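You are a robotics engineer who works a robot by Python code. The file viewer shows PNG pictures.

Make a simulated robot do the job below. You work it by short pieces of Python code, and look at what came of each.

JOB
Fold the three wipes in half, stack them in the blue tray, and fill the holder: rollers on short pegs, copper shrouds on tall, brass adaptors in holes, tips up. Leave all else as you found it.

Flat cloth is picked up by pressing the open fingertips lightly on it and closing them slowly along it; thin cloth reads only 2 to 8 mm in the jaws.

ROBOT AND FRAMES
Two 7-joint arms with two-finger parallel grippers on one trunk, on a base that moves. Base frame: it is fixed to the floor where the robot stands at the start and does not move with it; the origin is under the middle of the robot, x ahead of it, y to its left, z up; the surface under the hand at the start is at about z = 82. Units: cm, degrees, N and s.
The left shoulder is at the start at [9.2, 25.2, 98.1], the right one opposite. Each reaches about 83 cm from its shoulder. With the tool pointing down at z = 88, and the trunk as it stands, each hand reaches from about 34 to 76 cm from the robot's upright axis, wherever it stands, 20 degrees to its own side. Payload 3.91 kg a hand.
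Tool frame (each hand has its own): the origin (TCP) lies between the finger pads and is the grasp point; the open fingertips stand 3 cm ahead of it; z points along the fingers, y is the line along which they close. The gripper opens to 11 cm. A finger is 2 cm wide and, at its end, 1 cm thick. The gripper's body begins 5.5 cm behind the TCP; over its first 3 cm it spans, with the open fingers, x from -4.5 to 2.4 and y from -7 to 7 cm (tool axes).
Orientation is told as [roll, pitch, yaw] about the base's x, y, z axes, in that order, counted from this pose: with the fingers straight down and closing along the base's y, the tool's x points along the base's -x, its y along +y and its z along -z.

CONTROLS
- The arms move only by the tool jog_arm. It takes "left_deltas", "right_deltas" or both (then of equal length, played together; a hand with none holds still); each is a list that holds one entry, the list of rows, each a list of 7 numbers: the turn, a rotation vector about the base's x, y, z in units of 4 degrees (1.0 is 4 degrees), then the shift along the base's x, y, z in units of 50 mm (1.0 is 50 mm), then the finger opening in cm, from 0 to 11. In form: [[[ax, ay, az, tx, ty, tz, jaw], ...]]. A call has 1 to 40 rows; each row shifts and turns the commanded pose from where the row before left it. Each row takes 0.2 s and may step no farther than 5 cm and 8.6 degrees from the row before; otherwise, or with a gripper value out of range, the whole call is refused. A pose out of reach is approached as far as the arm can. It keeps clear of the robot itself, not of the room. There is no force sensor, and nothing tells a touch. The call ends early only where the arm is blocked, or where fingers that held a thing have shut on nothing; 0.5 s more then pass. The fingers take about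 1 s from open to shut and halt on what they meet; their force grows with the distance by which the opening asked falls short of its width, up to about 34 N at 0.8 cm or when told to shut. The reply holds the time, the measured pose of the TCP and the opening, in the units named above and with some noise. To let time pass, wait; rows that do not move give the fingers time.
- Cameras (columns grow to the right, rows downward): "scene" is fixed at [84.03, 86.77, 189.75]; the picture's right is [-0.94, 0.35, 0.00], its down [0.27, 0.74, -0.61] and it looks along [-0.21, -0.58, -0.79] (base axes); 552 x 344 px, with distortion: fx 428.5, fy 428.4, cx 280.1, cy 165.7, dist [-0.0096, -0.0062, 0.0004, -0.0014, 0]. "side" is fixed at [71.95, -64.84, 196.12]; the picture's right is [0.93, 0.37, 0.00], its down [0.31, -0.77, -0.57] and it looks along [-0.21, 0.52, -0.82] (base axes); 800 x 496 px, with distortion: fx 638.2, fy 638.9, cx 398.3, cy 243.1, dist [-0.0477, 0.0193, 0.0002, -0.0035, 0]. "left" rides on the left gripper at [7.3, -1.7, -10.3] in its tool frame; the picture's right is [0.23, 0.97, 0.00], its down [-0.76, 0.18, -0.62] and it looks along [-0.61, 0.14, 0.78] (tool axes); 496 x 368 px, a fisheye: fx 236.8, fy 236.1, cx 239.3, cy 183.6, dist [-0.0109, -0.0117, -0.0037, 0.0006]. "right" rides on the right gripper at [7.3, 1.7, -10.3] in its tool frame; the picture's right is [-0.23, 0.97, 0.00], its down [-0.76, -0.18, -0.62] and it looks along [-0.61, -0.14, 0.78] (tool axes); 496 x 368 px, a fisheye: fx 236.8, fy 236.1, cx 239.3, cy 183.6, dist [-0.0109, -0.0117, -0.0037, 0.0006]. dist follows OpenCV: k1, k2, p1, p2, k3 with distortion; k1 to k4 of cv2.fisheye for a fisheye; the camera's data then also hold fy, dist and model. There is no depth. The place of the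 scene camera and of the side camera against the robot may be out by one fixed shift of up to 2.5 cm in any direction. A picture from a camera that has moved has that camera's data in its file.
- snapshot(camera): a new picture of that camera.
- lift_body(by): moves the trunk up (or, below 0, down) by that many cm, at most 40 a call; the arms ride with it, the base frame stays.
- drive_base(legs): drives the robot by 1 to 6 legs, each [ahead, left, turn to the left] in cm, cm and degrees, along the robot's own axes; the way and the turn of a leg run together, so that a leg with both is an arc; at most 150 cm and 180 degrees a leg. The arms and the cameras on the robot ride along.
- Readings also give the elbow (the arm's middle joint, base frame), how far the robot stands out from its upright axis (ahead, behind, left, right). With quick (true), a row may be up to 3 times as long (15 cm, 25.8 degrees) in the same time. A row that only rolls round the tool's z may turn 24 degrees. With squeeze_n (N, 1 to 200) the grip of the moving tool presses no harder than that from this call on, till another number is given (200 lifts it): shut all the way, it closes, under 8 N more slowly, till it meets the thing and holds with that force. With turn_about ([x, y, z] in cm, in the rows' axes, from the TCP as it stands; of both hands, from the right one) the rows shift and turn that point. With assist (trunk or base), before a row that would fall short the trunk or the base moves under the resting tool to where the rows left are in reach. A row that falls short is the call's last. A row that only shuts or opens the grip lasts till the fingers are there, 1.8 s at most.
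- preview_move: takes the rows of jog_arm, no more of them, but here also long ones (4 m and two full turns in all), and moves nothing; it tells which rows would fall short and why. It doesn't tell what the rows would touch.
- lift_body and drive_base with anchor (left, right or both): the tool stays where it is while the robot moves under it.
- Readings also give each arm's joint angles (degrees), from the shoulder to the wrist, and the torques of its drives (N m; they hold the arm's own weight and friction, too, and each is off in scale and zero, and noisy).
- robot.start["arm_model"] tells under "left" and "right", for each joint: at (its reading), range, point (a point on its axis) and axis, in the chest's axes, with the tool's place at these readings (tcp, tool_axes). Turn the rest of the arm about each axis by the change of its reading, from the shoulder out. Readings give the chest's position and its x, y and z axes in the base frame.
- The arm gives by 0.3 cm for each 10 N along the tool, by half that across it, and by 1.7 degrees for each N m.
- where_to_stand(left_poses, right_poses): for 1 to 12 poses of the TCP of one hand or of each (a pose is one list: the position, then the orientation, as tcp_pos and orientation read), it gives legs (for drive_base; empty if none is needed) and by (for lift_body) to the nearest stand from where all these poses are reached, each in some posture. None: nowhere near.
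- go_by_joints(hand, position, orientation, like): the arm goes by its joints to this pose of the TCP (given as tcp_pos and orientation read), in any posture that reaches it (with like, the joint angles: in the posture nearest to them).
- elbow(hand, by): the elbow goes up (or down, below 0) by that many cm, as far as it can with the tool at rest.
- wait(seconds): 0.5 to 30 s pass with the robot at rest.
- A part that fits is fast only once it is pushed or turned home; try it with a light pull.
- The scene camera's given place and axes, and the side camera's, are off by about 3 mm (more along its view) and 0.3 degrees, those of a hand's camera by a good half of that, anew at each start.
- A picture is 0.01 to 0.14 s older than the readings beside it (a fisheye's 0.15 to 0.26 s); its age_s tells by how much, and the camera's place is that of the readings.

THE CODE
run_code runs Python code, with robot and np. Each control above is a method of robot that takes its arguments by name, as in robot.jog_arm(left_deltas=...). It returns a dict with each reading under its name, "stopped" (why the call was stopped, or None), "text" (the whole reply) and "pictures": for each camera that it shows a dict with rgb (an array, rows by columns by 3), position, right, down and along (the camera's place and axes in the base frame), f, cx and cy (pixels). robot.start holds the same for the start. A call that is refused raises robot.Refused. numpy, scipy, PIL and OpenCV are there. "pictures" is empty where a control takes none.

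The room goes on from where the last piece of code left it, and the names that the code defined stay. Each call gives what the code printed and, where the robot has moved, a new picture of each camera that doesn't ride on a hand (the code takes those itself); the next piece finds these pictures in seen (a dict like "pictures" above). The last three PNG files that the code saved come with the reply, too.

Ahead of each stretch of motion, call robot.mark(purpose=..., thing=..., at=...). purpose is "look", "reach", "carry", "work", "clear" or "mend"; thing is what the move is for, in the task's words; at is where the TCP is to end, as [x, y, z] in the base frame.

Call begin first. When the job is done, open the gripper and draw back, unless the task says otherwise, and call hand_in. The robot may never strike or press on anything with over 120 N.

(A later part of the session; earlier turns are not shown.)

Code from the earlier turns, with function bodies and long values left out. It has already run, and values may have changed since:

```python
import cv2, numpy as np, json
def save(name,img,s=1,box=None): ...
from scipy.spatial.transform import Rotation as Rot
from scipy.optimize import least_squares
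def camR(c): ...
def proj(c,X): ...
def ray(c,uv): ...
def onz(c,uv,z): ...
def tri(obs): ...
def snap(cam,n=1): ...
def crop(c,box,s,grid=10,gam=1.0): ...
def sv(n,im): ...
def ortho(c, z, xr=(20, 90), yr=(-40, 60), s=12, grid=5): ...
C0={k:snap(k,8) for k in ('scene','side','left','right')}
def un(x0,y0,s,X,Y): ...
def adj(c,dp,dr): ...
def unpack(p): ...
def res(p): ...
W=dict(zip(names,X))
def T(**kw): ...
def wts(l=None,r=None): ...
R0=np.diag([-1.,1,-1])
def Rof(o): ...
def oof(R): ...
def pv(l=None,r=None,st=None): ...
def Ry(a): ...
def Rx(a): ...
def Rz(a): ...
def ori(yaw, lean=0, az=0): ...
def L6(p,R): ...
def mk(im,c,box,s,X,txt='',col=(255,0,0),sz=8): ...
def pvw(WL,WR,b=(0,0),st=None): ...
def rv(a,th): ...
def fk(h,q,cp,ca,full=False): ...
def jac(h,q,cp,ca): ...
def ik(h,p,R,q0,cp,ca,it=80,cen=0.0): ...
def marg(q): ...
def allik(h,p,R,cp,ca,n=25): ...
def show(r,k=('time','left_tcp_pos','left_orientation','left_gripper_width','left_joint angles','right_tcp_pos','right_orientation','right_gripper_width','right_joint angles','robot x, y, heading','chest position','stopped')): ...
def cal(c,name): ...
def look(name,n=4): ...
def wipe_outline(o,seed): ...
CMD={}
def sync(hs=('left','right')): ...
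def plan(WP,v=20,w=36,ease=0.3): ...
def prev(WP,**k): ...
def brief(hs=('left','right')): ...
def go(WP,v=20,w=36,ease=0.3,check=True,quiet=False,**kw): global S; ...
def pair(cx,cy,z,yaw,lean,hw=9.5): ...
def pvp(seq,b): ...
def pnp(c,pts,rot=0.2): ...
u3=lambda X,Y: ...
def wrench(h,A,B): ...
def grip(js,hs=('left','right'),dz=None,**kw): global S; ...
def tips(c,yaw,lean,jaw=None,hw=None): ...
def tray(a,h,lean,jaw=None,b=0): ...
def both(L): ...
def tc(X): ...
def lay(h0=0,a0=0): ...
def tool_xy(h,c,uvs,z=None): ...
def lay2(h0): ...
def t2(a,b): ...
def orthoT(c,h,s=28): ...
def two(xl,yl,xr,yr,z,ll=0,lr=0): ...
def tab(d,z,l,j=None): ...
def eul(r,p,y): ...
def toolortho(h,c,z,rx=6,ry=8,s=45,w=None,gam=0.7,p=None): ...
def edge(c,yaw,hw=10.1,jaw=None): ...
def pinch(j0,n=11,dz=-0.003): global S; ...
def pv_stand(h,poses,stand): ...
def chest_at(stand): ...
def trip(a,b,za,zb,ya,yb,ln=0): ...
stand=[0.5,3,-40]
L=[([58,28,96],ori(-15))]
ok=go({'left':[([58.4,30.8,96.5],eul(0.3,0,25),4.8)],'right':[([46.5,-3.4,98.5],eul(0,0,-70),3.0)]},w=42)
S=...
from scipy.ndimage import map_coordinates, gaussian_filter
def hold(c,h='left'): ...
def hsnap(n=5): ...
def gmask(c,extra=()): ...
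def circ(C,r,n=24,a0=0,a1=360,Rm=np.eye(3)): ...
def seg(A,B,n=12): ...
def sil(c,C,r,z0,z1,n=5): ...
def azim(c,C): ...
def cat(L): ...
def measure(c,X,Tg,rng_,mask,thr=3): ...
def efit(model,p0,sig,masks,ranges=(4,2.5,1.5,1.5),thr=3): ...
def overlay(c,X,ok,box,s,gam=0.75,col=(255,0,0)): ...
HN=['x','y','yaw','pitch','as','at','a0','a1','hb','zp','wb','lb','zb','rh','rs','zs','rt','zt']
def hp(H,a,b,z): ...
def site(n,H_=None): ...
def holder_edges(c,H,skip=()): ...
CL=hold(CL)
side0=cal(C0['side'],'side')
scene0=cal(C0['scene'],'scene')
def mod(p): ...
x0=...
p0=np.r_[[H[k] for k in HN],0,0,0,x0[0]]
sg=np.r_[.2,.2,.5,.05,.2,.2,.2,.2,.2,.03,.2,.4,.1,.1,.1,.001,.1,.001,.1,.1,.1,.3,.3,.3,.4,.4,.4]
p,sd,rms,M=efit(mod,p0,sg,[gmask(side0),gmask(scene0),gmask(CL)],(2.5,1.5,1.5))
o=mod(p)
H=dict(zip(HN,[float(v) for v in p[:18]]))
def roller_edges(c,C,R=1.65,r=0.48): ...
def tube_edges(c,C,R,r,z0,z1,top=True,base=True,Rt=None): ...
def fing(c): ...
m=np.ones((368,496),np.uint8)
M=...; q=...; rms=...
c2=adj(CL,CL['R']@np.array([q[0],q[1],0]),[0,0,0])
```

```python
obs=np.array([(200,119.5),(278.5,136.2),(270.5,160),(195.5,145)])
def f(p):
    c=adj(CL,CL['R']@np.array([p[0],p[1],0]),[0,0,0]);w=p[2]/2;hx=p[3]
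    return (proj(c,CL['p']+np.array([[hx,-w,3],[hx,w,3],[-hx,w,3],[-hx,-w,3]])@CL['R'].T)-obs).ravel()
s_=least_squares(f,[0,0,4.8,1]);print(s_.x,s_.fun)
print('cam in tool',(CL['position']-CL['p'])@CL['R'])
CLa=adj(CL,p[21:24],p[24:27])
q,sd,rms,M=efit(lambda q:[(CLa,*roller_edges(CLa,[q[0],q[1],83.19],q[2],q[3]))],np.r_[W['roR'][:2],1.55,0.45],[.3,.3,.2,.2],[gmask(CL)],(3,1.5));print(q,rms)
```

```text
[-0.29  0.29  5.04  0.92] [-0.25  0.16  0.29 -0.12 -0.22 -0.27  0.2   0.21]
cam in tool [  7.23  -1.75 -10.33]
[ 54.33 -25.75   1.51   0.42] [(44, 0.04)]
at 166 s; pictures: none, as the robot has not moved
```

```python
CM=np.array([-0.2,0.29,0.0])
def hsnap(n=5):
    c=hold(snap('left',n)); c['position']=c['position']+c['R']@CM; return c
CL=hsnap()
def fit_roller(c,C0_,sz=0.15,rg=(6,3,1.5)):
    q,sd,rms,M=efit(lambda q:[(c,*roller_edges(c,q,1.515,0.425))],C0_,[.5,.5,sz],[gmask(c)],rg); return q,sd,rms,M
def fit_holder(c,off0,skip=(),extra=(),rot0=(0.3,0.15,-0.2),rg=(5,2.5,1.5,1.5),rs=0.3):
    # returns pose correction of camera (true - told)
    q,sd,rms,M=efit(lambda q:[(lambda d:(d,*holder_edges(d,H,skip)))(adj(c,q[:3],q[3:]))],np.r_[off0,rot0],[.4,.4,.4,rs,rs,rs],[gmask(c,extra)],rg); return q,sd,rms,M
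def to_told(c,q,X):
    Rq=Rot.from_rotvec(np.radians(q[3:])).as_matrix(); return c['position']+Rq.T@(np.array(X)-c['position']-q[:3])
q,sd,rms,M=fit_holder(CL,[0,-0.3,-0.4]);print(q,sd,rms)
Xr=to_told(CL,q,[54.37,-25.86,83.19]);print(Xr)
r,sd,rms,M=fit_roller(CL,Xr);print(r,sd,rms)
YH=-15
def Rl_(yaw,ln=0): return Rz(yaw)@Ry(-ln)@Rx(0.3)@R0
robot.mark(purpose='reach',thing='roller',at=[float(r[0]),float(r[1]),85.6])
go({'left':[([r[0]-0.3,r[1]+0.1,90],Rl_(YH),4.8),([r[0],r[1],87],),([r[0],r[1],85.65],)]},v=[14,10,4])
CL=hsnap(); r,sd,rms,M=fit_roller(CL,r,0.3);print(r,sd,rms,'in tool',(r-CL['p'])@CL['R'])
sv('a.png',overlay(CL,roller_edges(CL,r,1.515,0.425)[0],M[0][2],(160,80,320,210),5))
```

```text
[-0.06 -0.21 -0.48  0.54  0.3  -0.26] [0.06 0.06 0.08 0.11 0.13 0.07] [(155, 0.13)]
[ 54.56 -25.83  83.74]
[ 54.54 -25.73  83.68] [0.04 0.01 0.09] [(44, 0.09)]
left t 168.0 pos [54.49, -25.81, 85.69] err [-0.05 -0.08  0.04] ori [0.6, 0.0, -15.4] w 4.8 q [116.0, 23.0, -86.6, 75.9, 84.8, -90.6, 77.8] tq [20.42, -0.18, 7.75, -0.05, -0.06, 0.09, -0.1]
[ 54.54 -25.9   83.21] [0.03 0.01 0.05] [(39, 0.27)] in tool [-0.07 -0.1   2.48]
at 168 s; pictures: scene, side, a.png
```

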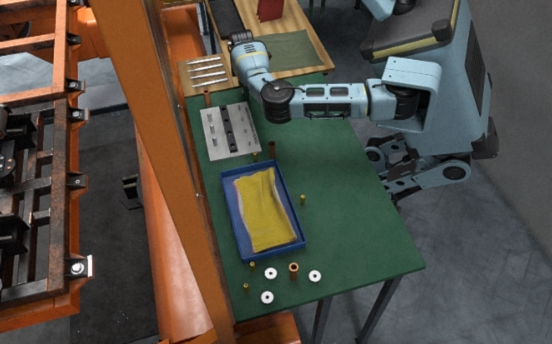

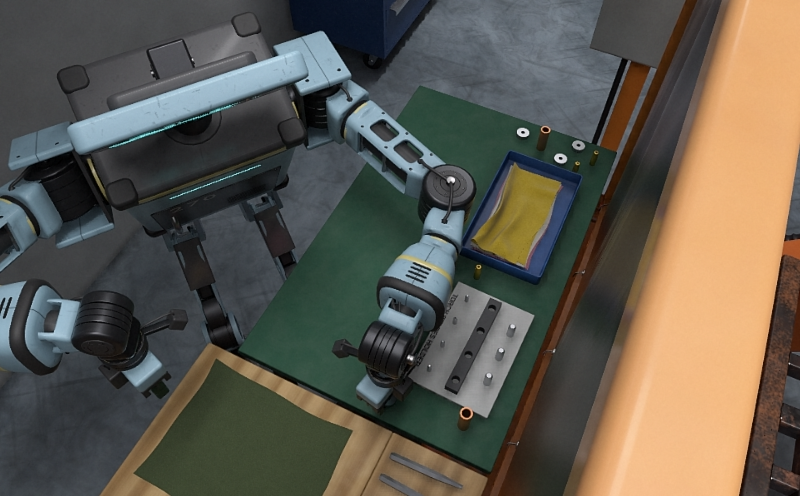

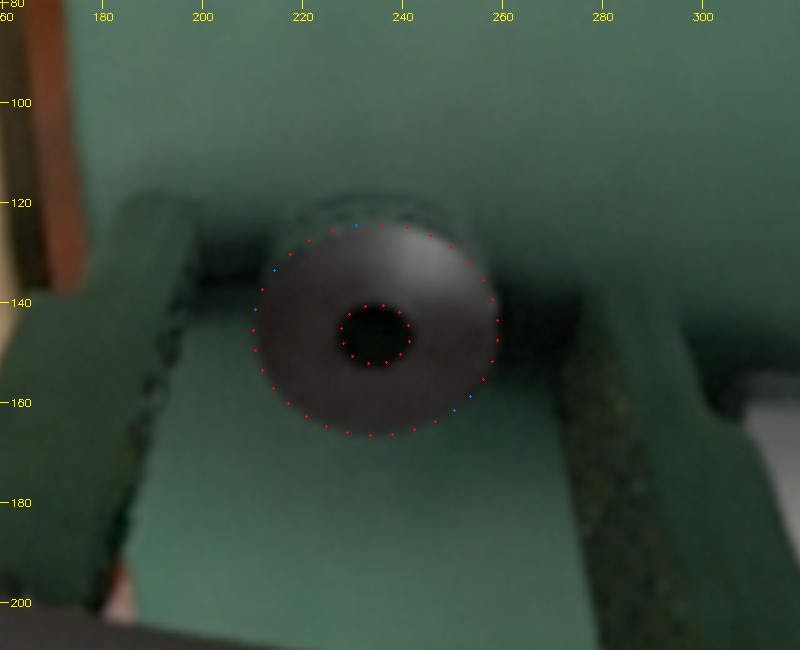

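```python
q,sd,rms,M=fit_holder(CL,[-0.05,-0.2,-0.4]);print(q,sd,rms)
Xr=to_told(CL,q,[54.37,-25.86,83.19]);print(Xr,'in tool',(Xr-CL['p'])@CL['R'])
d=adj(CL,q[:3],q[3:]);sv('a.png',overlay(d,holder_edges(d,H)[0],M[0][2],(280,130,490,290),5))
```

```text
[ 0.03  0.07 -0.32  0.35  0.39 -0.12] [0.04 0.03 0.07 0.09 0.12 0.07] [(127, 0.14)]
[ 54.43 -25.99  83.56] in tool [ 0.01 -0.22  2.13]
at 168 s; pictures: a.png
```

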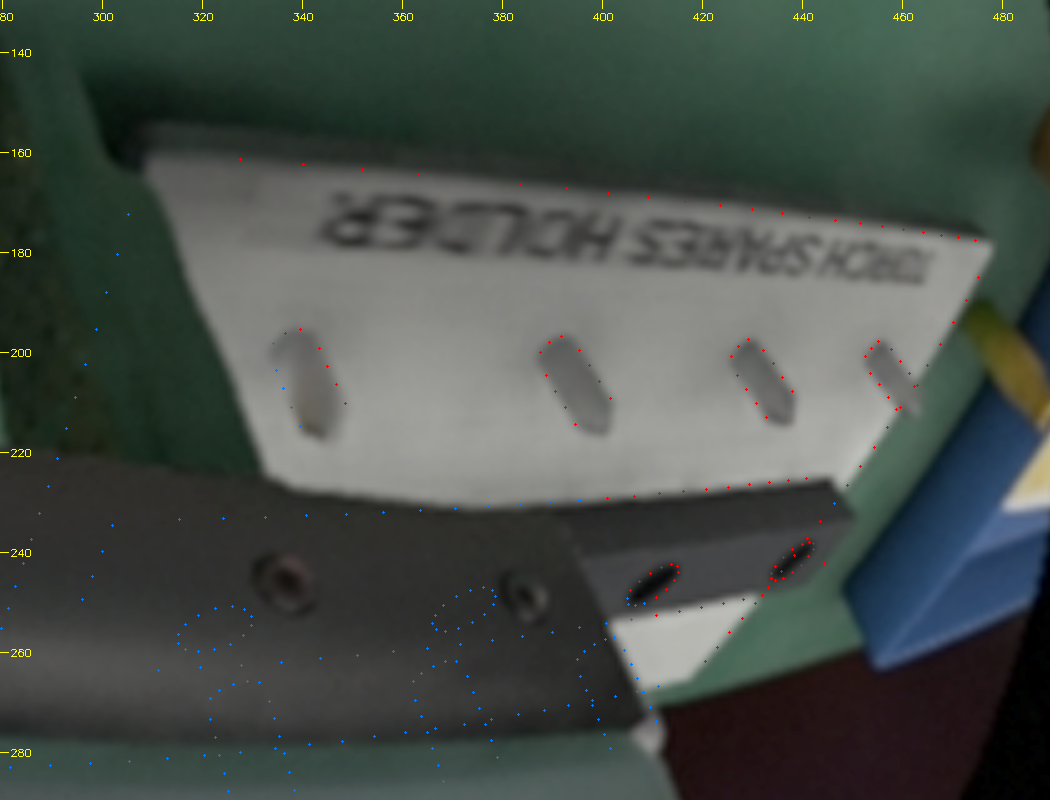

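```python
def close(dp=(0,0,0),sq=15):
    global S
    j=CMD['left'][2]
    rows=[[0,0,0,*[float(v)/5 for v in dp],float(j)]] if np.any(dp) else []
    rows+=[[0,0,0,0,0,0,0.0]]
    S=robot.jog_arm(left_deltas=[rows],squeeze_n=sq); CMD['left'][0]=CMD['left'][0]+dp; CMD['left'][2]=0.; brief(['left'])
close(np.array([-0.03,-0.12,-0.16]))
CG=hsnap(); qg,sd,rms,M=fit_holder(CG,q[:3]);print(qg,rms)
Xr=to_told(CG,qg,[54.37,-25.86,83.19]); r,sd,rms,M=fit_roller(CG,Xr,0.01);inh=(r-CG['p'])@CG['R'];print('in hand',inh,rms)
sv('a.png',overlay(CG,roller_edges(CG,r,1.515,0.425)[0],M[0][2],(160,80,320,210),4))
```

```text
left t 169.4 pos [54.45, -25.91, 85.51] err [-0.06 -0.06  0.02] ori [0.3, 0.0, -15.0] w 2.9 q [115.7, 23.0, -86.5, 75.9, 84.6, -90.3, 78.1] tq [21.09, -0.1, 7.53, 0.2, -0.06, -0.04, -0.05]
[ 0.06  0.08 -0.47  0.28  0.39 -0.1 ] [(131, 0.13)]
in hand [ 0.12 -0.08  1.81] [(25, 0.49)]
at 169 s; pictures: scene, side, a.png
```

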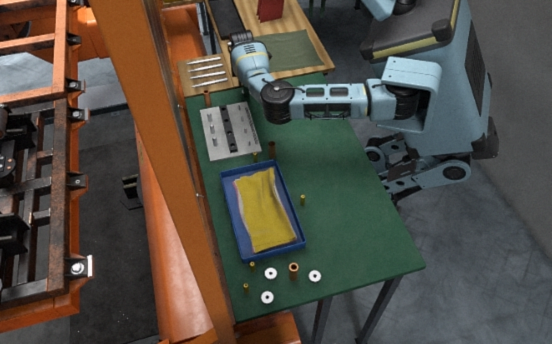

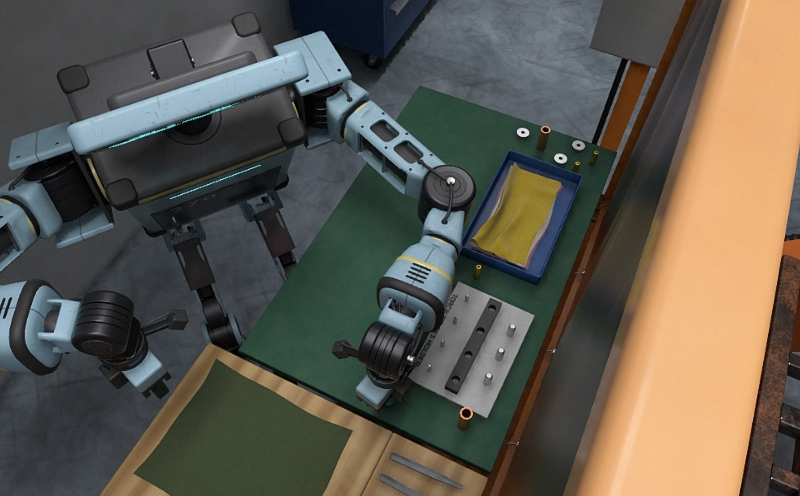

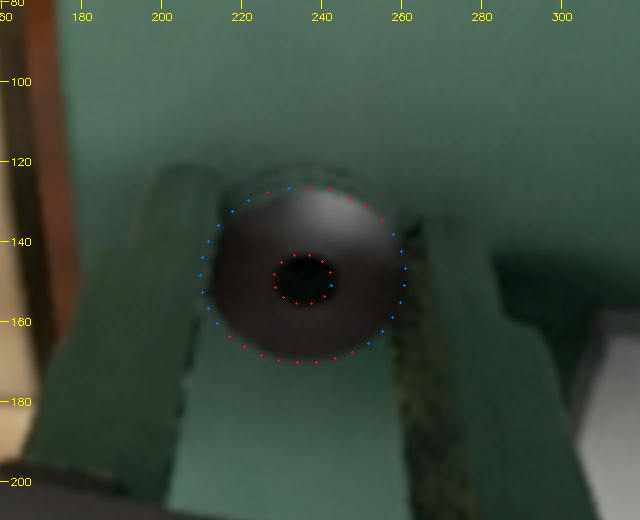

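```python
def part_hull(c,inh,r,h_):
    C=c['p']+c['R']@inh
    return np.vstack([circ(C,r+0.15,16)[0],circ(C-[0,0,h_],r+0.15,16)[0]])
def align(c,sname,inh,r,h_,zref,q0,skip=(),extra=()):
    q,sd,rms,M=fit_holder(c,q0[:3],skip,[part_hull(c,inh,r,h_),*extra],rot0=q0[3:],rg=(4,2.5,1.5,1.5))
    Xs=to_told(c,q,[*site(sname)[:2],zref]); bot=c['p']+c['R']@inh-[0,0,h_]
    return q,sd,rms,M,Xs,bot
Rp=Rl_(YH); tgt=site('s4')-qg[:3]; pos=np.array([tgt[0],tgt[1],85.5+1.2+0.42])-Rp@inh
robot.mark(purpose='carry',thing='roller',at=[float(pos[0]),float(pos[1]),86.35])
p0=CMD['left'][0]
go({'left':[(p0+[0.1,0.1,2.5],),((p0+pos)/2+[0,0,2.7],),(pos,Rp)]},v=[8,12,9])
CL=hsnap(); q,sd,rms,M,Xs,bot=align(CL,'s4',inh,1.52,1.2,84.9,qg);print(q,sd,rms,Xs,bot)
r,sd2,rms2,M2=fit_roller(CL,CL['p']+CL['R']@inh,0.1,(2,1.5));print((r-CL['p'])@CL['R'],sd2,rms2)
d=adj(CL,q[:3],q[3:]);im=overlay(d,holder_edges(d,H)[0],M[0][2],(150,60,450,240),4.5);sv('a.png',im)
```

```text
left t 171.4 pos [59.39, -18.04, 88.97] err [-0.06 -0.07  0.04] ori [0.3, 0.0, -15.0] w 2.9 q [117.9, 36.6, -84.4, 84.5, 86.9, -93.6, 73.0] tq [19.4, 0.69, 8.13, 0.25, -0.08, 0.08, -0.08]
[-0.14 -0.18 -0.16  0.3   0.52 -0.17] [0.03 0.03 0.03 0.07 0.12 0.05] [(148, 0.19)] [ 59.65 -17.8   85.12] [ 59.26 -18.07  85.96]
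[ 0.04 -0.01  1.97] [0.03 0.01 0.05] [(22, 0.2)]
at 171 s; pictures: scene, side, a.png
```

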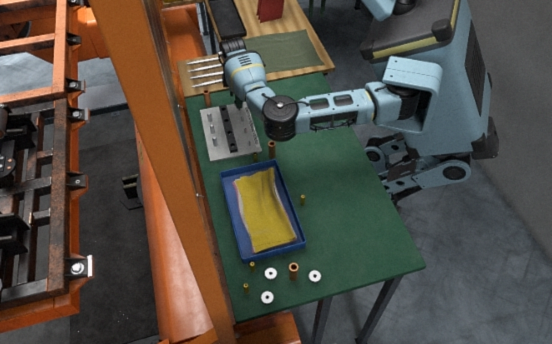

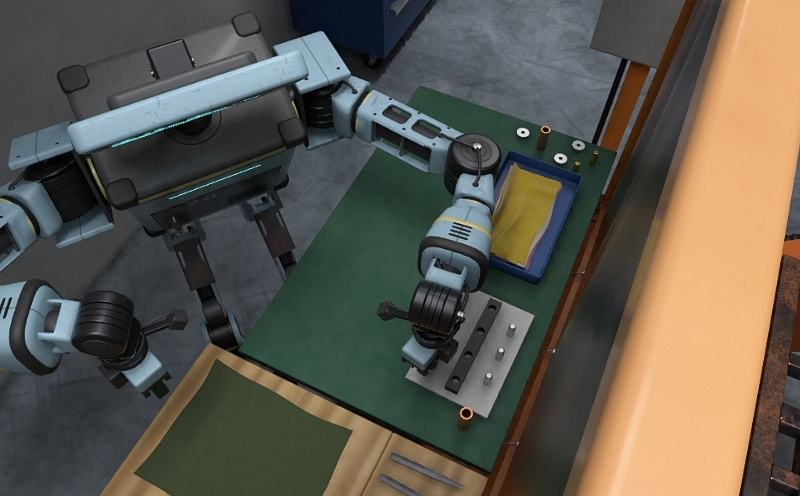

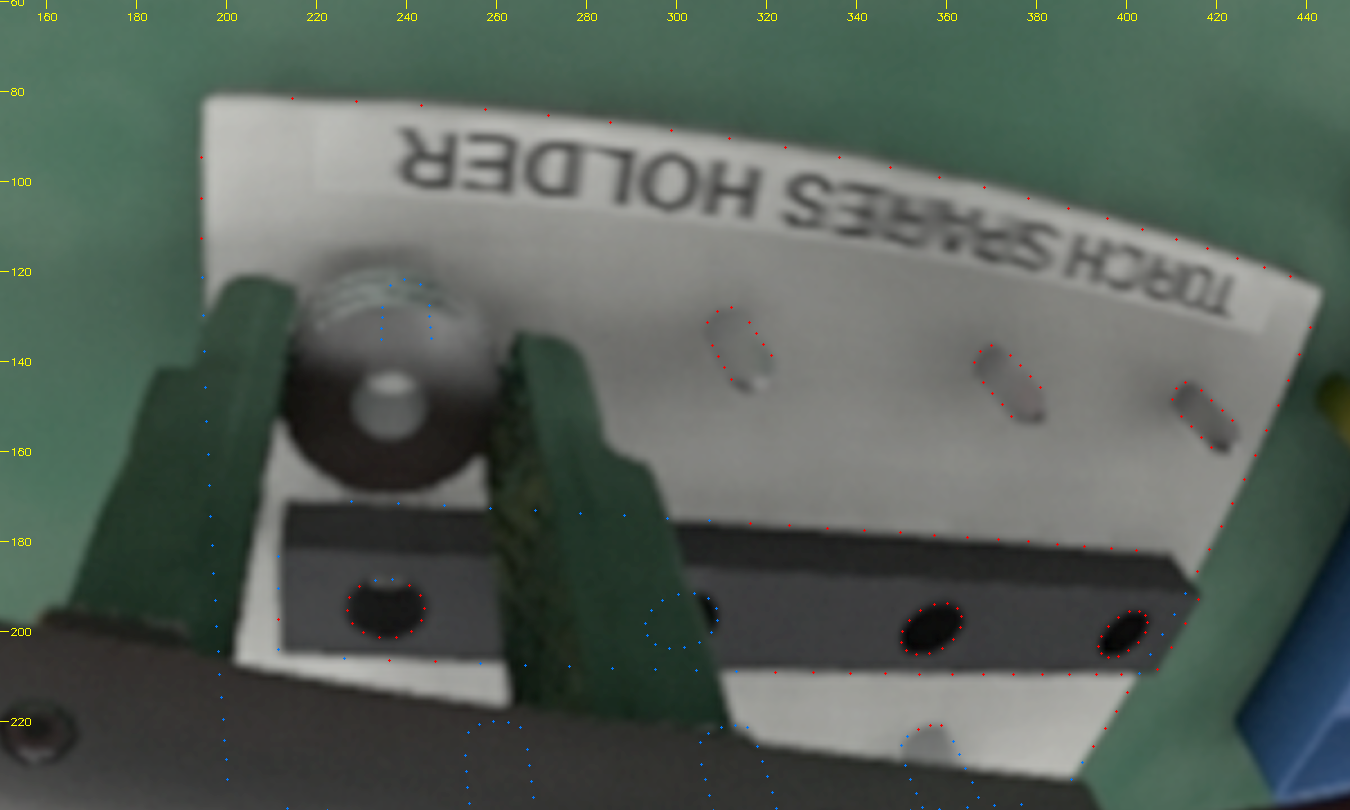

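```python
inh=np.array([0.06,-0.02,1.92])
def refineH(views,qs,masks):
    global H
    def mod(p):
        Hh=dict(zip(HN,p[:18]));cs=[side0,adj(scene0,p[18:21],[0,0,0])]+[adj(c,p[21+6*i:24+6*i],p[24+6*i:27+6*i]) for i,c in enumerate(views)]
        return [(c,*holder_edges(c,Hh,sk)) for c,sk in zip(cs,[(),()]+[v.get('skip',()) for v in views])]
    p0=np.r_[[H[k] for k in HN],0,0,-0.1,np.concatenate(qs)]
    sg=np.r_[.1,.1,.3,.03,.1,.1,.1,.1,.1,.001,.1,.2,.1,.1,.1,.001,.1,.001,.1,.1,.1,np.tile([.3,.3,.3,.2,.2,.2],len(qs))]
    p,sd,rms,M=efit(mod,p0,sg,[gmask(side0),gmask(scene0)]+masks,(1.5,1.5))
    H=dict(zip(HN,[float(v) for v in p[:18]]));print({k:round(v,3) for k,v in H.items()},p[21:].reshape(-1,6),rms);return p[21:].reshape(-1,6)
V1=(CL,gmask(CL,[part_hull(CL,inh,1.52,1.2)]))
qs=refineH([CG,CL],[qg,q],[gmask(CG),V1[1]]); q=qs[1]
Xs=to_told(CL,q,[*site('s4')[:2],84.7]);bot=CL['p']+CL['R']@inh-[0,0,1.2];print(Xs,bot)
zpl=to_told(CL,q,site('s4'))[2]; print('plate told z',zpl)
```

```text
{'x': 65.631, 'y': -10.136, 'yaw': -5.973, 'pitch': 5.605, 'as': -5.398, 'at': 5.199, 'a0': -8.809, 'a1': 7.954, 'hb': 11.763, 'zp': 82.862, 'wb': 1.257, 'lb': 10.357, 'zb': 84.428, 'rh': 0.707, 'rs': 0.397, 'zs': 84.9, 'rt': 0.705, 'zt': 86.33} [[ 0.02  0.04 -0.43  0.24  0.39 -0.11]
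 [-0.16 -0.17 -0.15  0.27  0.52 -0.2 ]] [(288, 0.13), (275, 0.12), (131, 0.13), (148, 0.13)]
[ 59.68 -17.81  84.92] [ 59.33 -18.03  85.85]
plate told z 83.08023322147332
at 171 s; pictures: none, as the robot has not moved
```

```python
dxy=np.r_[(Xs-bot)[:2],0]; p0=CMD['left'][0].copy(); Sb=dict(S)
go({'left':[(p0+dxy+[0,0,-0.45],),(p0+dxy+[0,0,-1.55],)]},v=[1.8,2.2])
print(wrench('left',Sb,S))
CL=hsnap(3);sv('a.png',crop(CL,(170,90,330,210),4,20,0.75))
```

```text
left t 172.9 pos [59.58, -17.92, 87.45] err [-0.22 -0.18  0.07] ori [0.2, 0.2, -15.2] w 2.83 q [116.4, 36.8, -84.6, 84.1, 86.0, -92.2, 72.3] tq [18.31, 3.47, 7.15, -0.81, -0.72, -0.55, -0.12]
(array([-3. , -4. ,  1.7]), array([-1.09,  2.78, -0.98, -1.06, -0.64, -0.63, -0.04]))
at 173 s; pictures: scene, side, a.png
```

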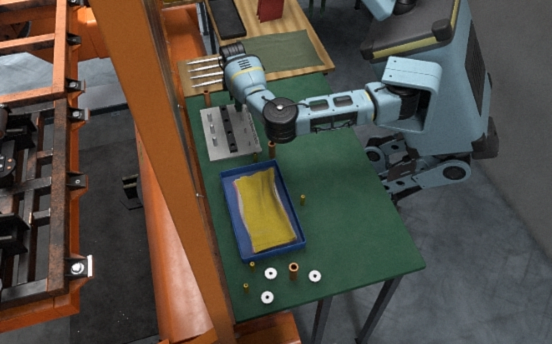

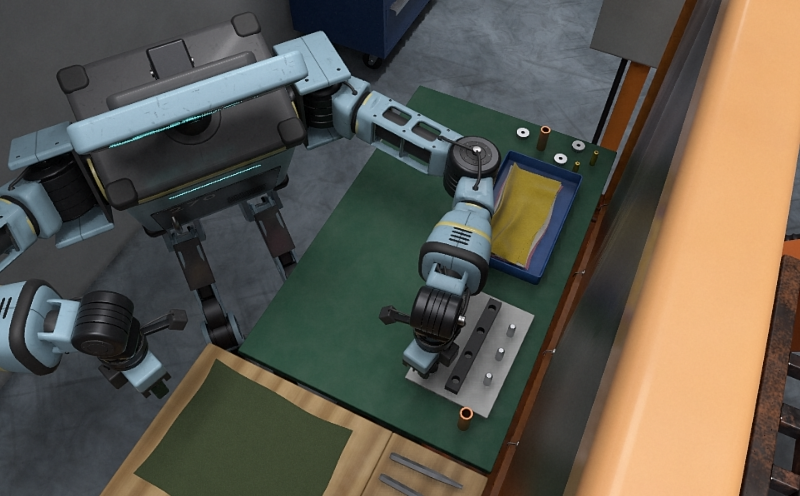

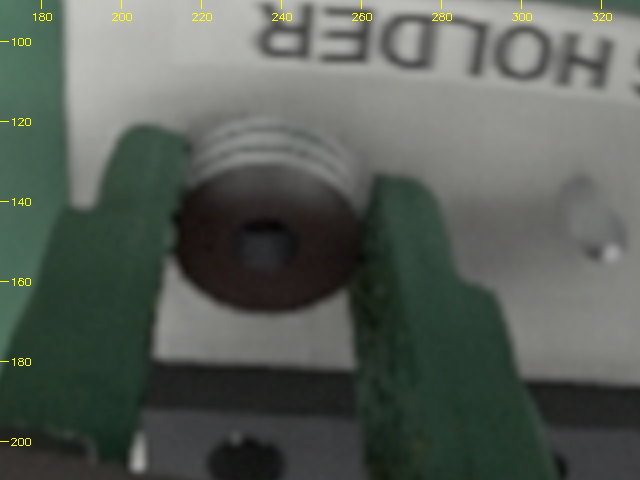

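```python
CL2=hsnap(8)
q2,sd,rms,M,Xs2,bot2=align(CL2,'s4',inh,1.52,1.2,84.7,q);print(q2,sd,rms,'peg',Xs2,'bot',bot2)
def rol_t(c,p):
    Rm=c['R']@Ry(p[3])@Rx(p[4]); C=c['p']+c['R']@p[:3]
    return cat([circ(C,1.5,32,Rm=Rm),circ(C,0.45,12,Rm=Rm)])
for t0 in(15,-15):
    r,sd,rms,M2=efit(lambda p:[(CL2,*rol_t(CL2,p))],[0,0,1.92,t0,0],[.3,.1,.05,8,2],[np.ones((368,496),np.uint8)],(3,2,1.5),thr=1.5);print(r,sd,rms)
d=adj(CL2,q2[:3],q2[3:]);im=overlay(d,holder_edges(d,H)[0],M[0][2],(170,80,400,220),6,0.6)
for z in(82.86,84.9): mk(im,d,(170,80,400,220),6,[*site('s4')[:2],z],str(z),(255,255,0))
sv('a.png',im)
s_=look('side',6);q3,sd,rms,M3=efit(lambda q:[(s_,*holder_edges(s_,dict(H,x=q[0],y=q[1],yaw=q[2]),('s1','s2','s3','s4')))],[H['x'],H['y'],H['yaw']],[.3,.3,1],[gmask(s_)],(2,1.5));print(q3,rms)
```

```text
[ 0.    0.06 -0.29  0.01  0.55 -0.06] [0.03 0.02 0.03 0.07 0.11 0.04] [(138, 0.13)] peg [ 59.51 -17.99  85.05] bot [ 59.51 -17.92  84.33]
[-0.07  0.01  1.96 10.15  1.39] [0.02 0.01 0.04 0.5  0.64] [(40, 0.32)]
[ 0.08 -0.01  1.97  1.14  0.8 ] [0.02 0.01 0.04 0.66 0.85] [(35, 0.22)]
[ 65.62 -10.14  -5.92] [(230, 0.14)]
at 173 s; pictures: a.png
```

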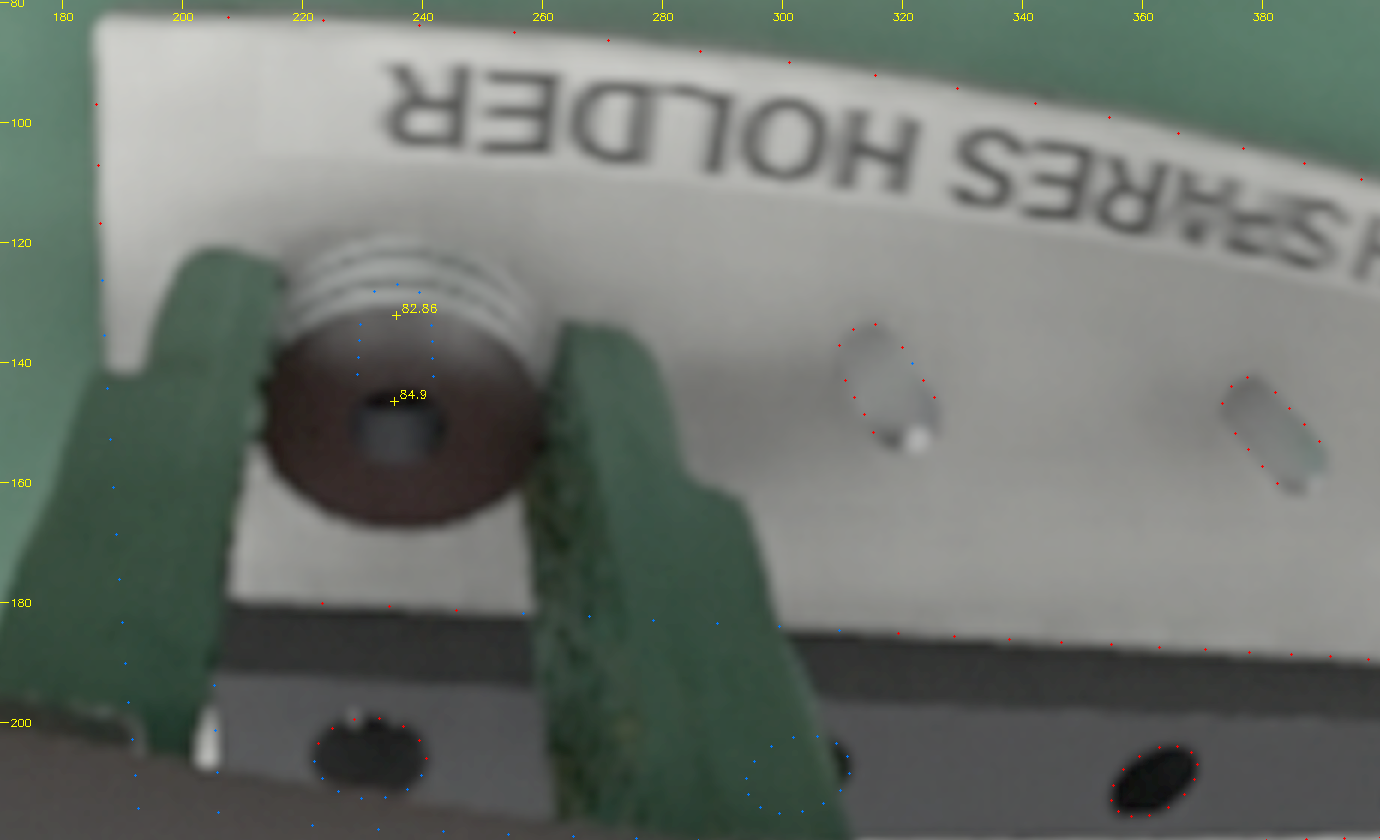

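```python
print(CMD['left'], inh)
c=hsnap(2)
sv('a.png',crop(c,(150,150,400,368),4))
```

```text
[array([ 59.8 , -17.74,  87.38]), array([[-0.97,  0.26,  0.  ],
       [ 0.26,  0.97,  0.01],
       [ 0.  ,  0.01, -1.  ]]), 0.0] [ 0.06 -0.02  1.92]
at 173 s; pictures: a.png
```

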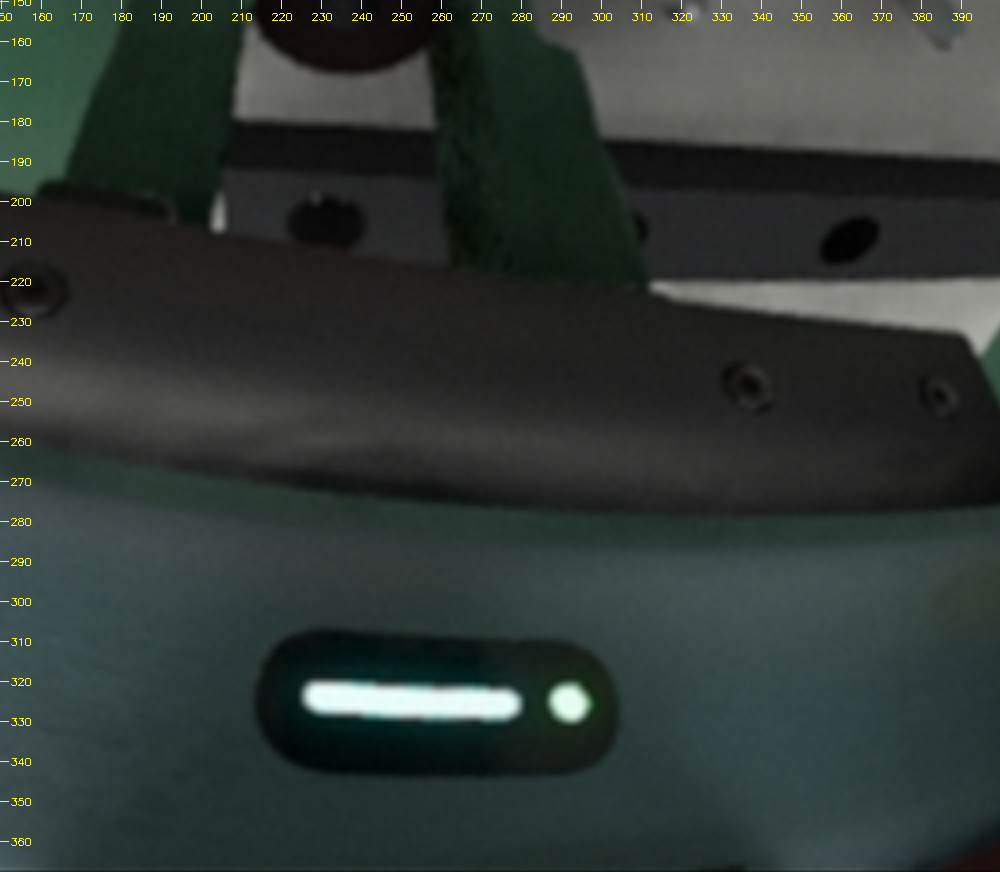

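```python
sv('a.png',crop(c,(0,0,496,368),2,grid=50))
sv('b.png',crop(c,(180,90,300,190),8,gam=0.6))
print(H)
```

```text
{'x': 65.6305388778854, 'y': -10.135878100134184, 'yaw': -5.972534321432933, 'pitch': 5.604916331186716, 'as': -5.397867143231617, 'at': 5.198945980908584, 'a0': -8.809273217872327, 'a1': 7.953941226004253, 'hb': 11.76259158695842, 'zp': 82.86231674598243, 'wb': 1.2570758165902525, 'lb': 10.357452066415513, 'zb': 84.42783687910601, 'rh': 0.7068298351920311, 'rs': 0.39707475077323645, 'zs': 84.89999999743792, 'rt': 0.7049499366373052, 'zt': 86.32999999938936}
at 173 s; pictures: a.png, b.png
```

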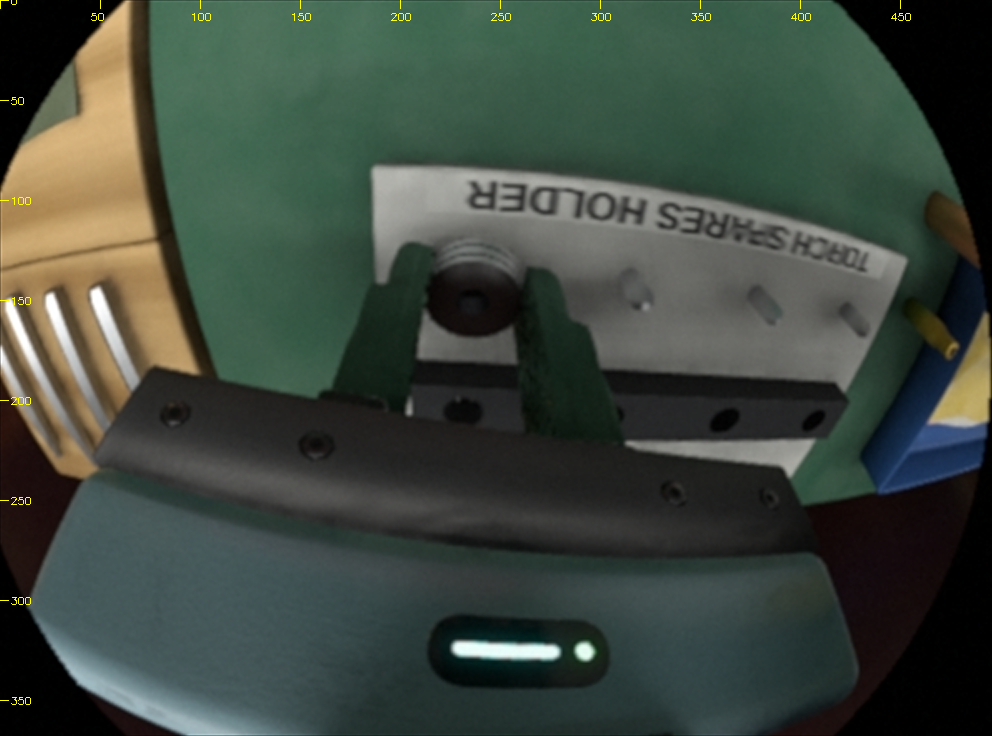

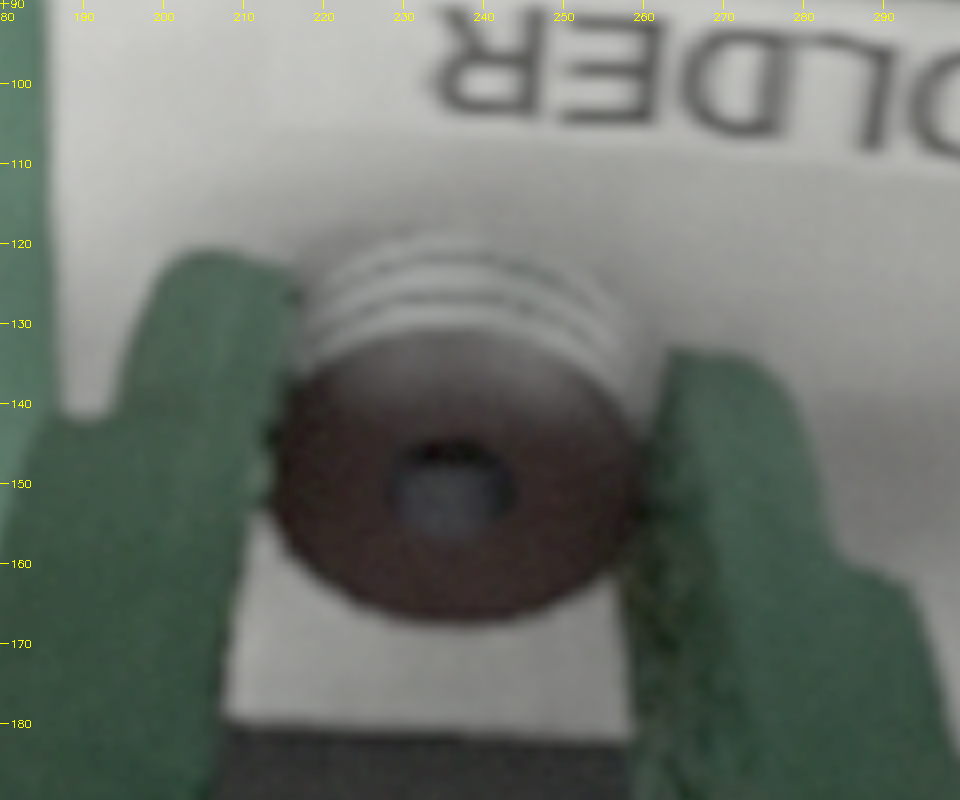

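```python
S0=S
robot.mark(purpose='carry',thing='roller onto short peg',at=[59.58,-17.92,86.4])
go({'left':[([59.6,-17.92,87.3],),([59.58,-17.92,86.55],)]},v=[1.5,1.8])
print(wrench('left',S0,S))
c=hsnap(3)
sv('b.png',crop(c,(180,90,300,190),8,gam=0.6))
```

```text
left t 174.3 pos [59.52, -17.98, 86.66] err [-0.06 -0.06  0.11] ori [0.4, 0.0, -15.1] w 2.83 q [115.6, 36.6, -84.9, 84.2, 85.2, -91.6, 72.7] tq [18.23, 0.27, 7.32, -0.07, -0.09, 0.02, -0.06]
(array([2.7, 5. , 1.1]), array([-0.08, -3.2 ,  0.17,  0.74,  0.63,  0.57,  0.06]))
at 174 s; pictures: scene, side, b.png
```

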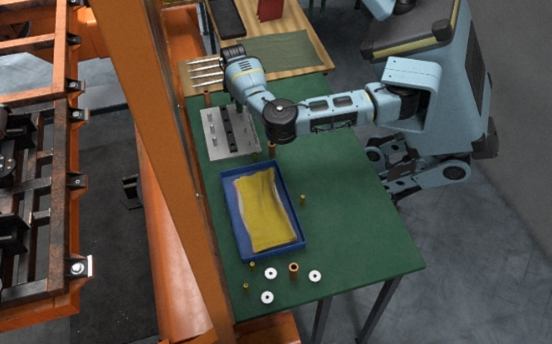

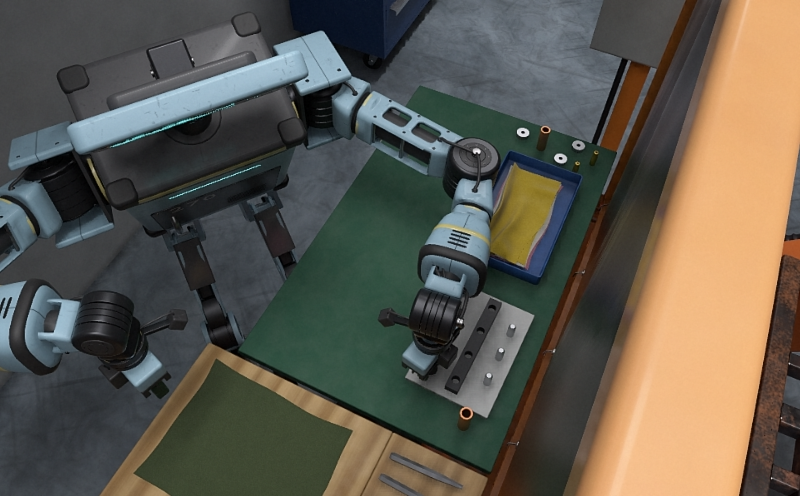

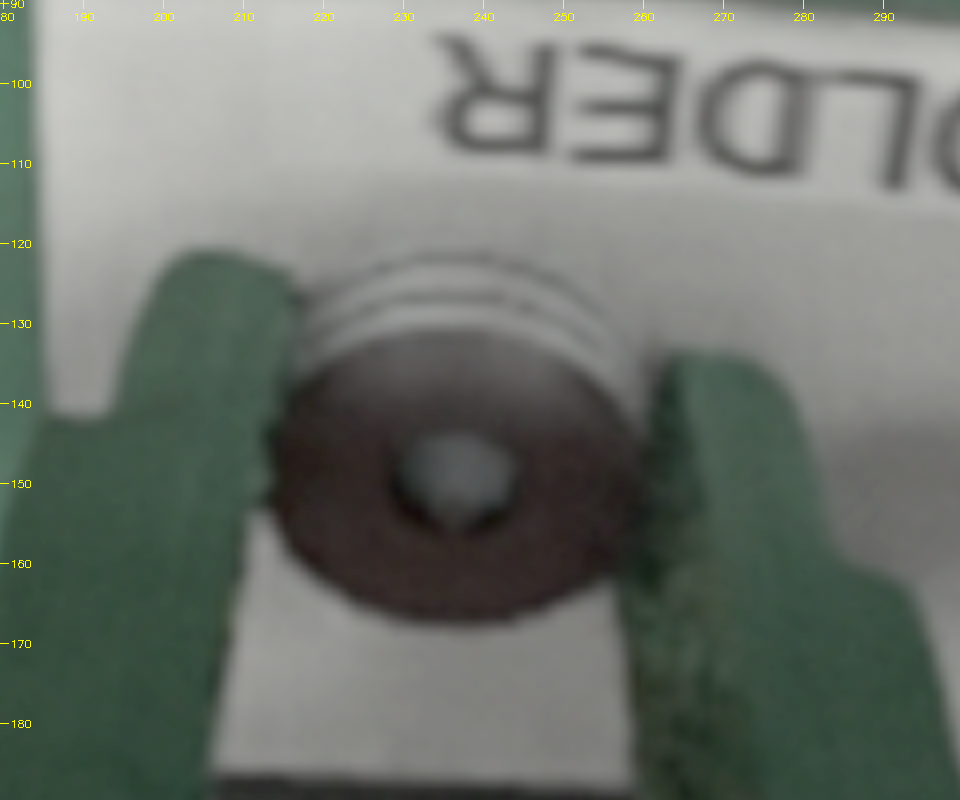

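```python
S0=S
go({'left':[([59.58,-17.92,86.17],)]},v=1.8)
print(wrench('left',S0,S))
c=hsnap(3)
sv('b.png',crop(c,(180,90,300,190),8,gam=0.6))
print({k:np.round(v,2) for k,v in W.items()})
```

```text
left t 175.1 pos [59.47, -17.97, 86.47] err [-0.11 -0.05  0.3 ] ori [0.4, -0.1, -15.1] w 2.85 q [115.4, 36.6, -84.9, 84.2, 85.0, -91.5, 72.7] tq [16.88, 0.2, 6.56, -0.28, -0.22, 0.27, -0.11]
(array([-0.7,  1. ,  3.1]), array([-1.35, -0.07, -0.76, -0.21, -0.13,  0.25, -0.05]))
{'pFL': array([52.35, -2.74, 82.16]), 'pFR': array([ 50.63, -27.71,  82.13]), 'pNR': array([ 25.31, -25.5 ,  82.14]), 'wFR': array([51.91, -1.05, 82.14]), 'wFL': array([54.81, 23.84, 82.14]), 'yFR': array([54.45, 26.56, 82.14]), 'yFL': array([56.3 , 51.41, 82.13]), 'yNL': array([31.05, 53.5 , 82.15]), 'plNL': array([58.15,  2.5 , 82.86]), 'plNR': array([ 55.68, -20.93,  82.87]), 'plFL': array([74.78,  0.71, 82.84]), 'plFR': array([ 72.34, -22.7 ,  82.85]), 'h1': array([66.5 , -1.81, 84.49]), 'h2': array([65.9 , -7.34, 84.51]), 'h3': array([ 65.32, -12.92,  84.51]), 'h4': array([ 64.74, -18.51,  84.52]), 'shM': array([55.51,  5.05, 88.15]), 'shR': array([ 68.72, -25.15,  88.15]), 'shL': array([64.33, 45.47, 88.15]), 'adA': array([53.4 , 25.35, 86.18]), 'adB': array([61.23,  5.26, 86.17]), 'adC': array([73.59, 40.1 , 86.2 ]), 'adD': array([76.9 , 45.02, 86.19]), 'roR': array([ 54.39, -25.87,  83.18]), 'ro1': array([59.12, 47.67, 83.18]), 'ro2': array([69.59, 42.92, 83.17]), 'ro3': array([72.59, 48.65, 83.17]), 't1': array([71.38, -5.14, 86.33]), 't2': array([ 70.82, -10.67,  86.35]), 't3': array([ 70.22, -16.24,  86.33]), 's1': array([61.17, -1.24, 84.91]), 's2': array([60.63, -6.81, 84.92]), 's3': array([ 60.02, -12.34,  84.91]), 's4': array([ 59.41, -17.94,  84.91])}
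at 175 s; pictures: scene, side, b.png
```

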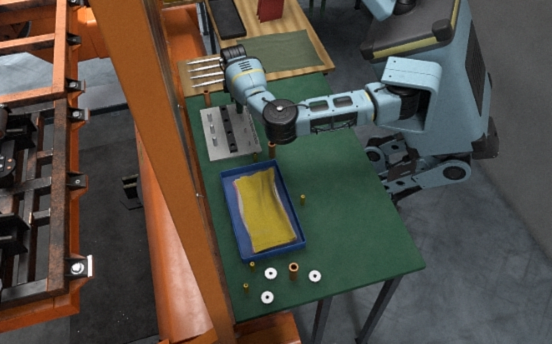

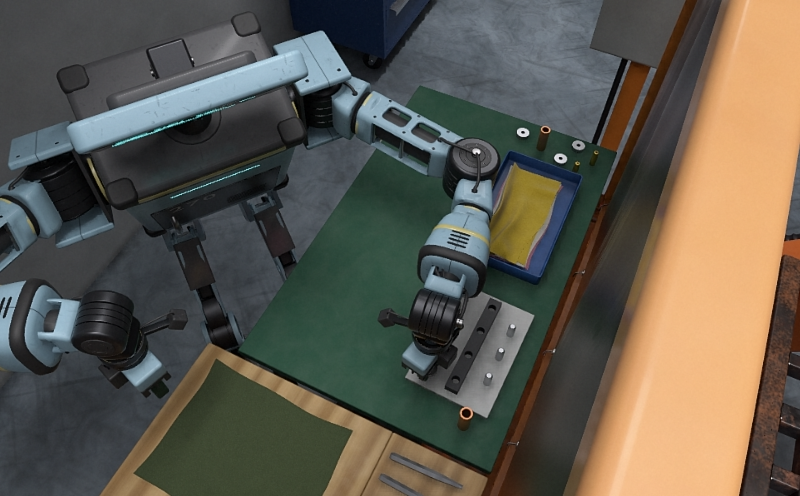

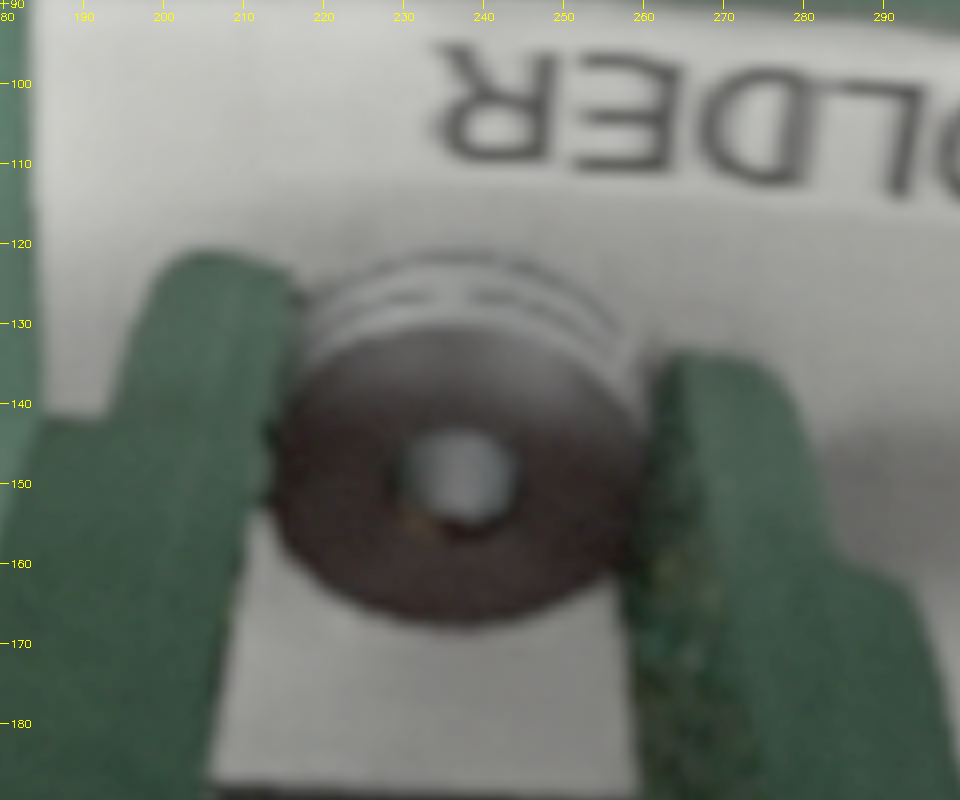

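```python
robot.mark(purpose='clear',thing='roller on short peg',at=[59.55,-17.95,91])
go({'left':[([59.55,-17.95,86.4],None,2.9)]},v=3,ease=0.05,quiet=True) if False else None
CMD['left'][2]=2.85
rows=[[0,0,0,0,0,0.04,3.4],[0,0,0,0,0,0.02,4.2]]
S=robot.jog_arm(left_deltas=[rows]); CMD['left'][0]=CMD['left'][0]+[0,0,0.3]; CMD['left'][2]=4.2
brief(['left'])
c=hsnap(2)
sv('b.png',crop(c,(180,90,300,190),8,gam=0.6))
print(pv([[59.55,-17.9,92,Rl_(-15)],[59.4,0,95,Rl_(-11)],[59.2,40,94,Rl_(0)],[59.12,47.65,89.5,Rl_(0)],[59.12,47.65,85.5,Rl_(0)]]))
```

```text
left t 175.7 pos [59.55, -17.98, 86.46] err [-0.03 -0.06 -0.01] ori [0.4, 0.0, -15.1] w 4.22 q [115.4, 36.6, -84.9, 84.1, 85.0, -91.6, 72.6] tq [19.91, 1.02, 8.26, 0.35, 0.03, -0.02, -0.05]
every row is in reach
at 176 s; pictures: scene, side, b.png
```

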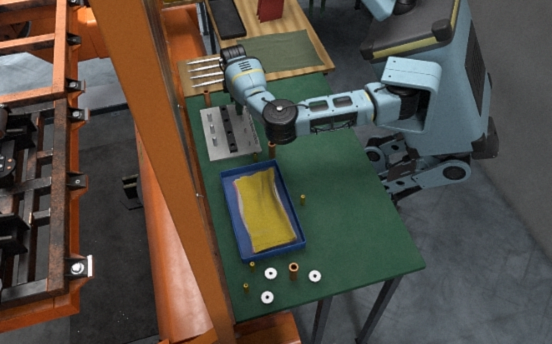

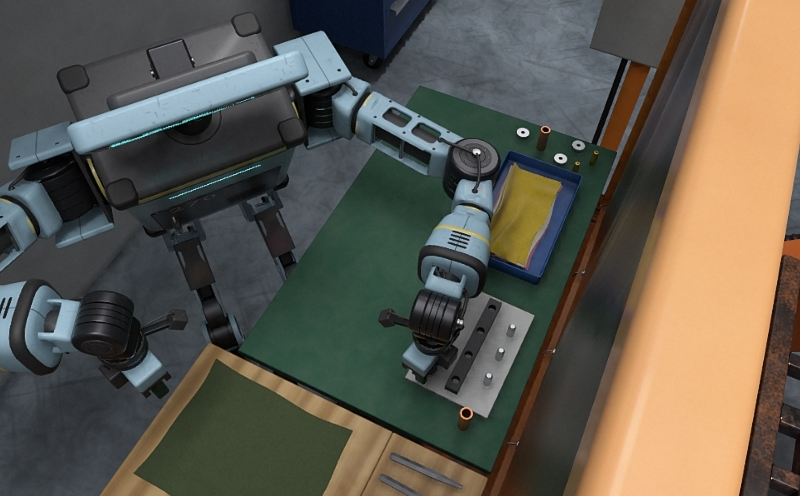

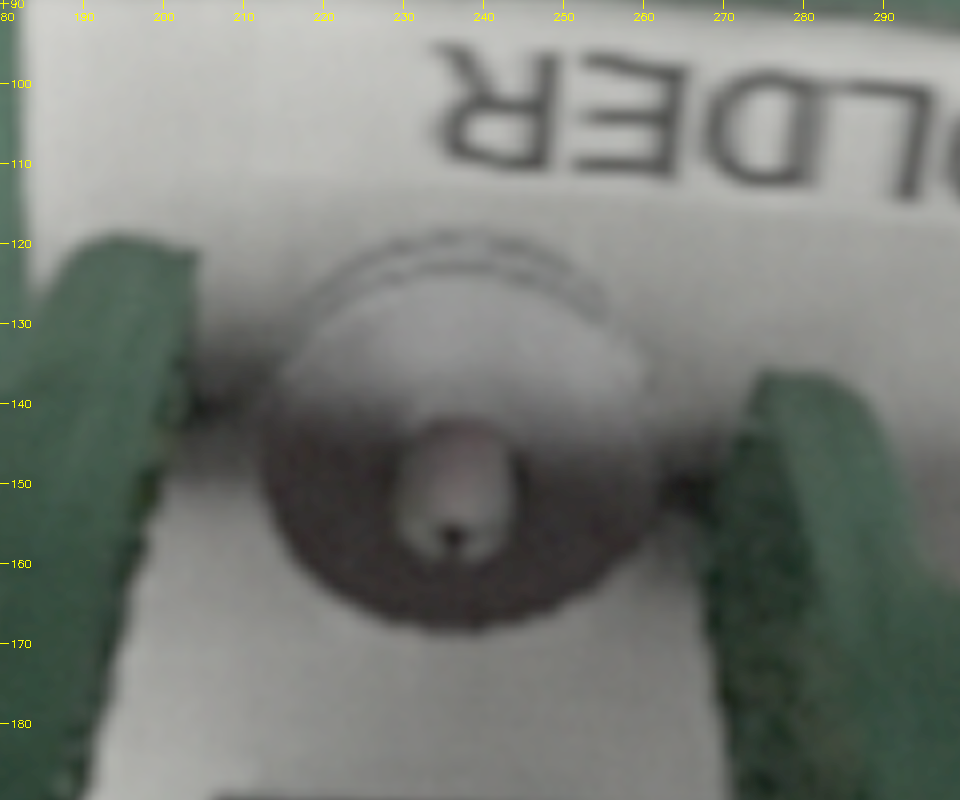

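```python
cS4=c
robot.mark(purpose='reach',thing='second roller',at=[59.12,47.65,85.5])
go({'left':[([59.58,-17.8,90.5],Rl_(-15),4.3),([59.5,-8,94.5],Rl_(-13),4.6),([59.2,38,94],Rl_(-1),4.8),([59.15,47.5,91],Rl_(0),4.8),([59.15,47.7,88.6],Rl_(0),4.8)]},v=[14,24,28,20,8])
c=hsnap(4)
q,sd,rms,M=fit_roller(c,[59.12,47.65,83.45])
print(q.round(2),sd.round(2),rms)
X,_=roller_edges(c,q,1.515,0.425)
uv=proj(c,q[None])[0]
sv('a.png',crop(c,(0,0,496,368),2,grid=50))
sv('b.png',overlay(c,X,M[0][2],(uv[0]-50,uv[1]-40,uv[0]+50,uv[1]+40),8))
```

```text
left t 180.5 pos [59.16, 47.65, 88.55] err [ 0.01 -0.05 -0.05] ori [0.5, 0.1, -0.1] w 4.83 q [122.5, 125.2, -90.4, 95.9, 88.9, -90.7, 11.0] tq [-2.83, -0.65, 8.32, -0.44, -0.08, 0.04, -0.02]
[59.02 47.86 83.1 ] [0.02 0.01 0.05] [(44, 0.13)]
at 181 s; pictures: scene, side, a.png, b.png
```

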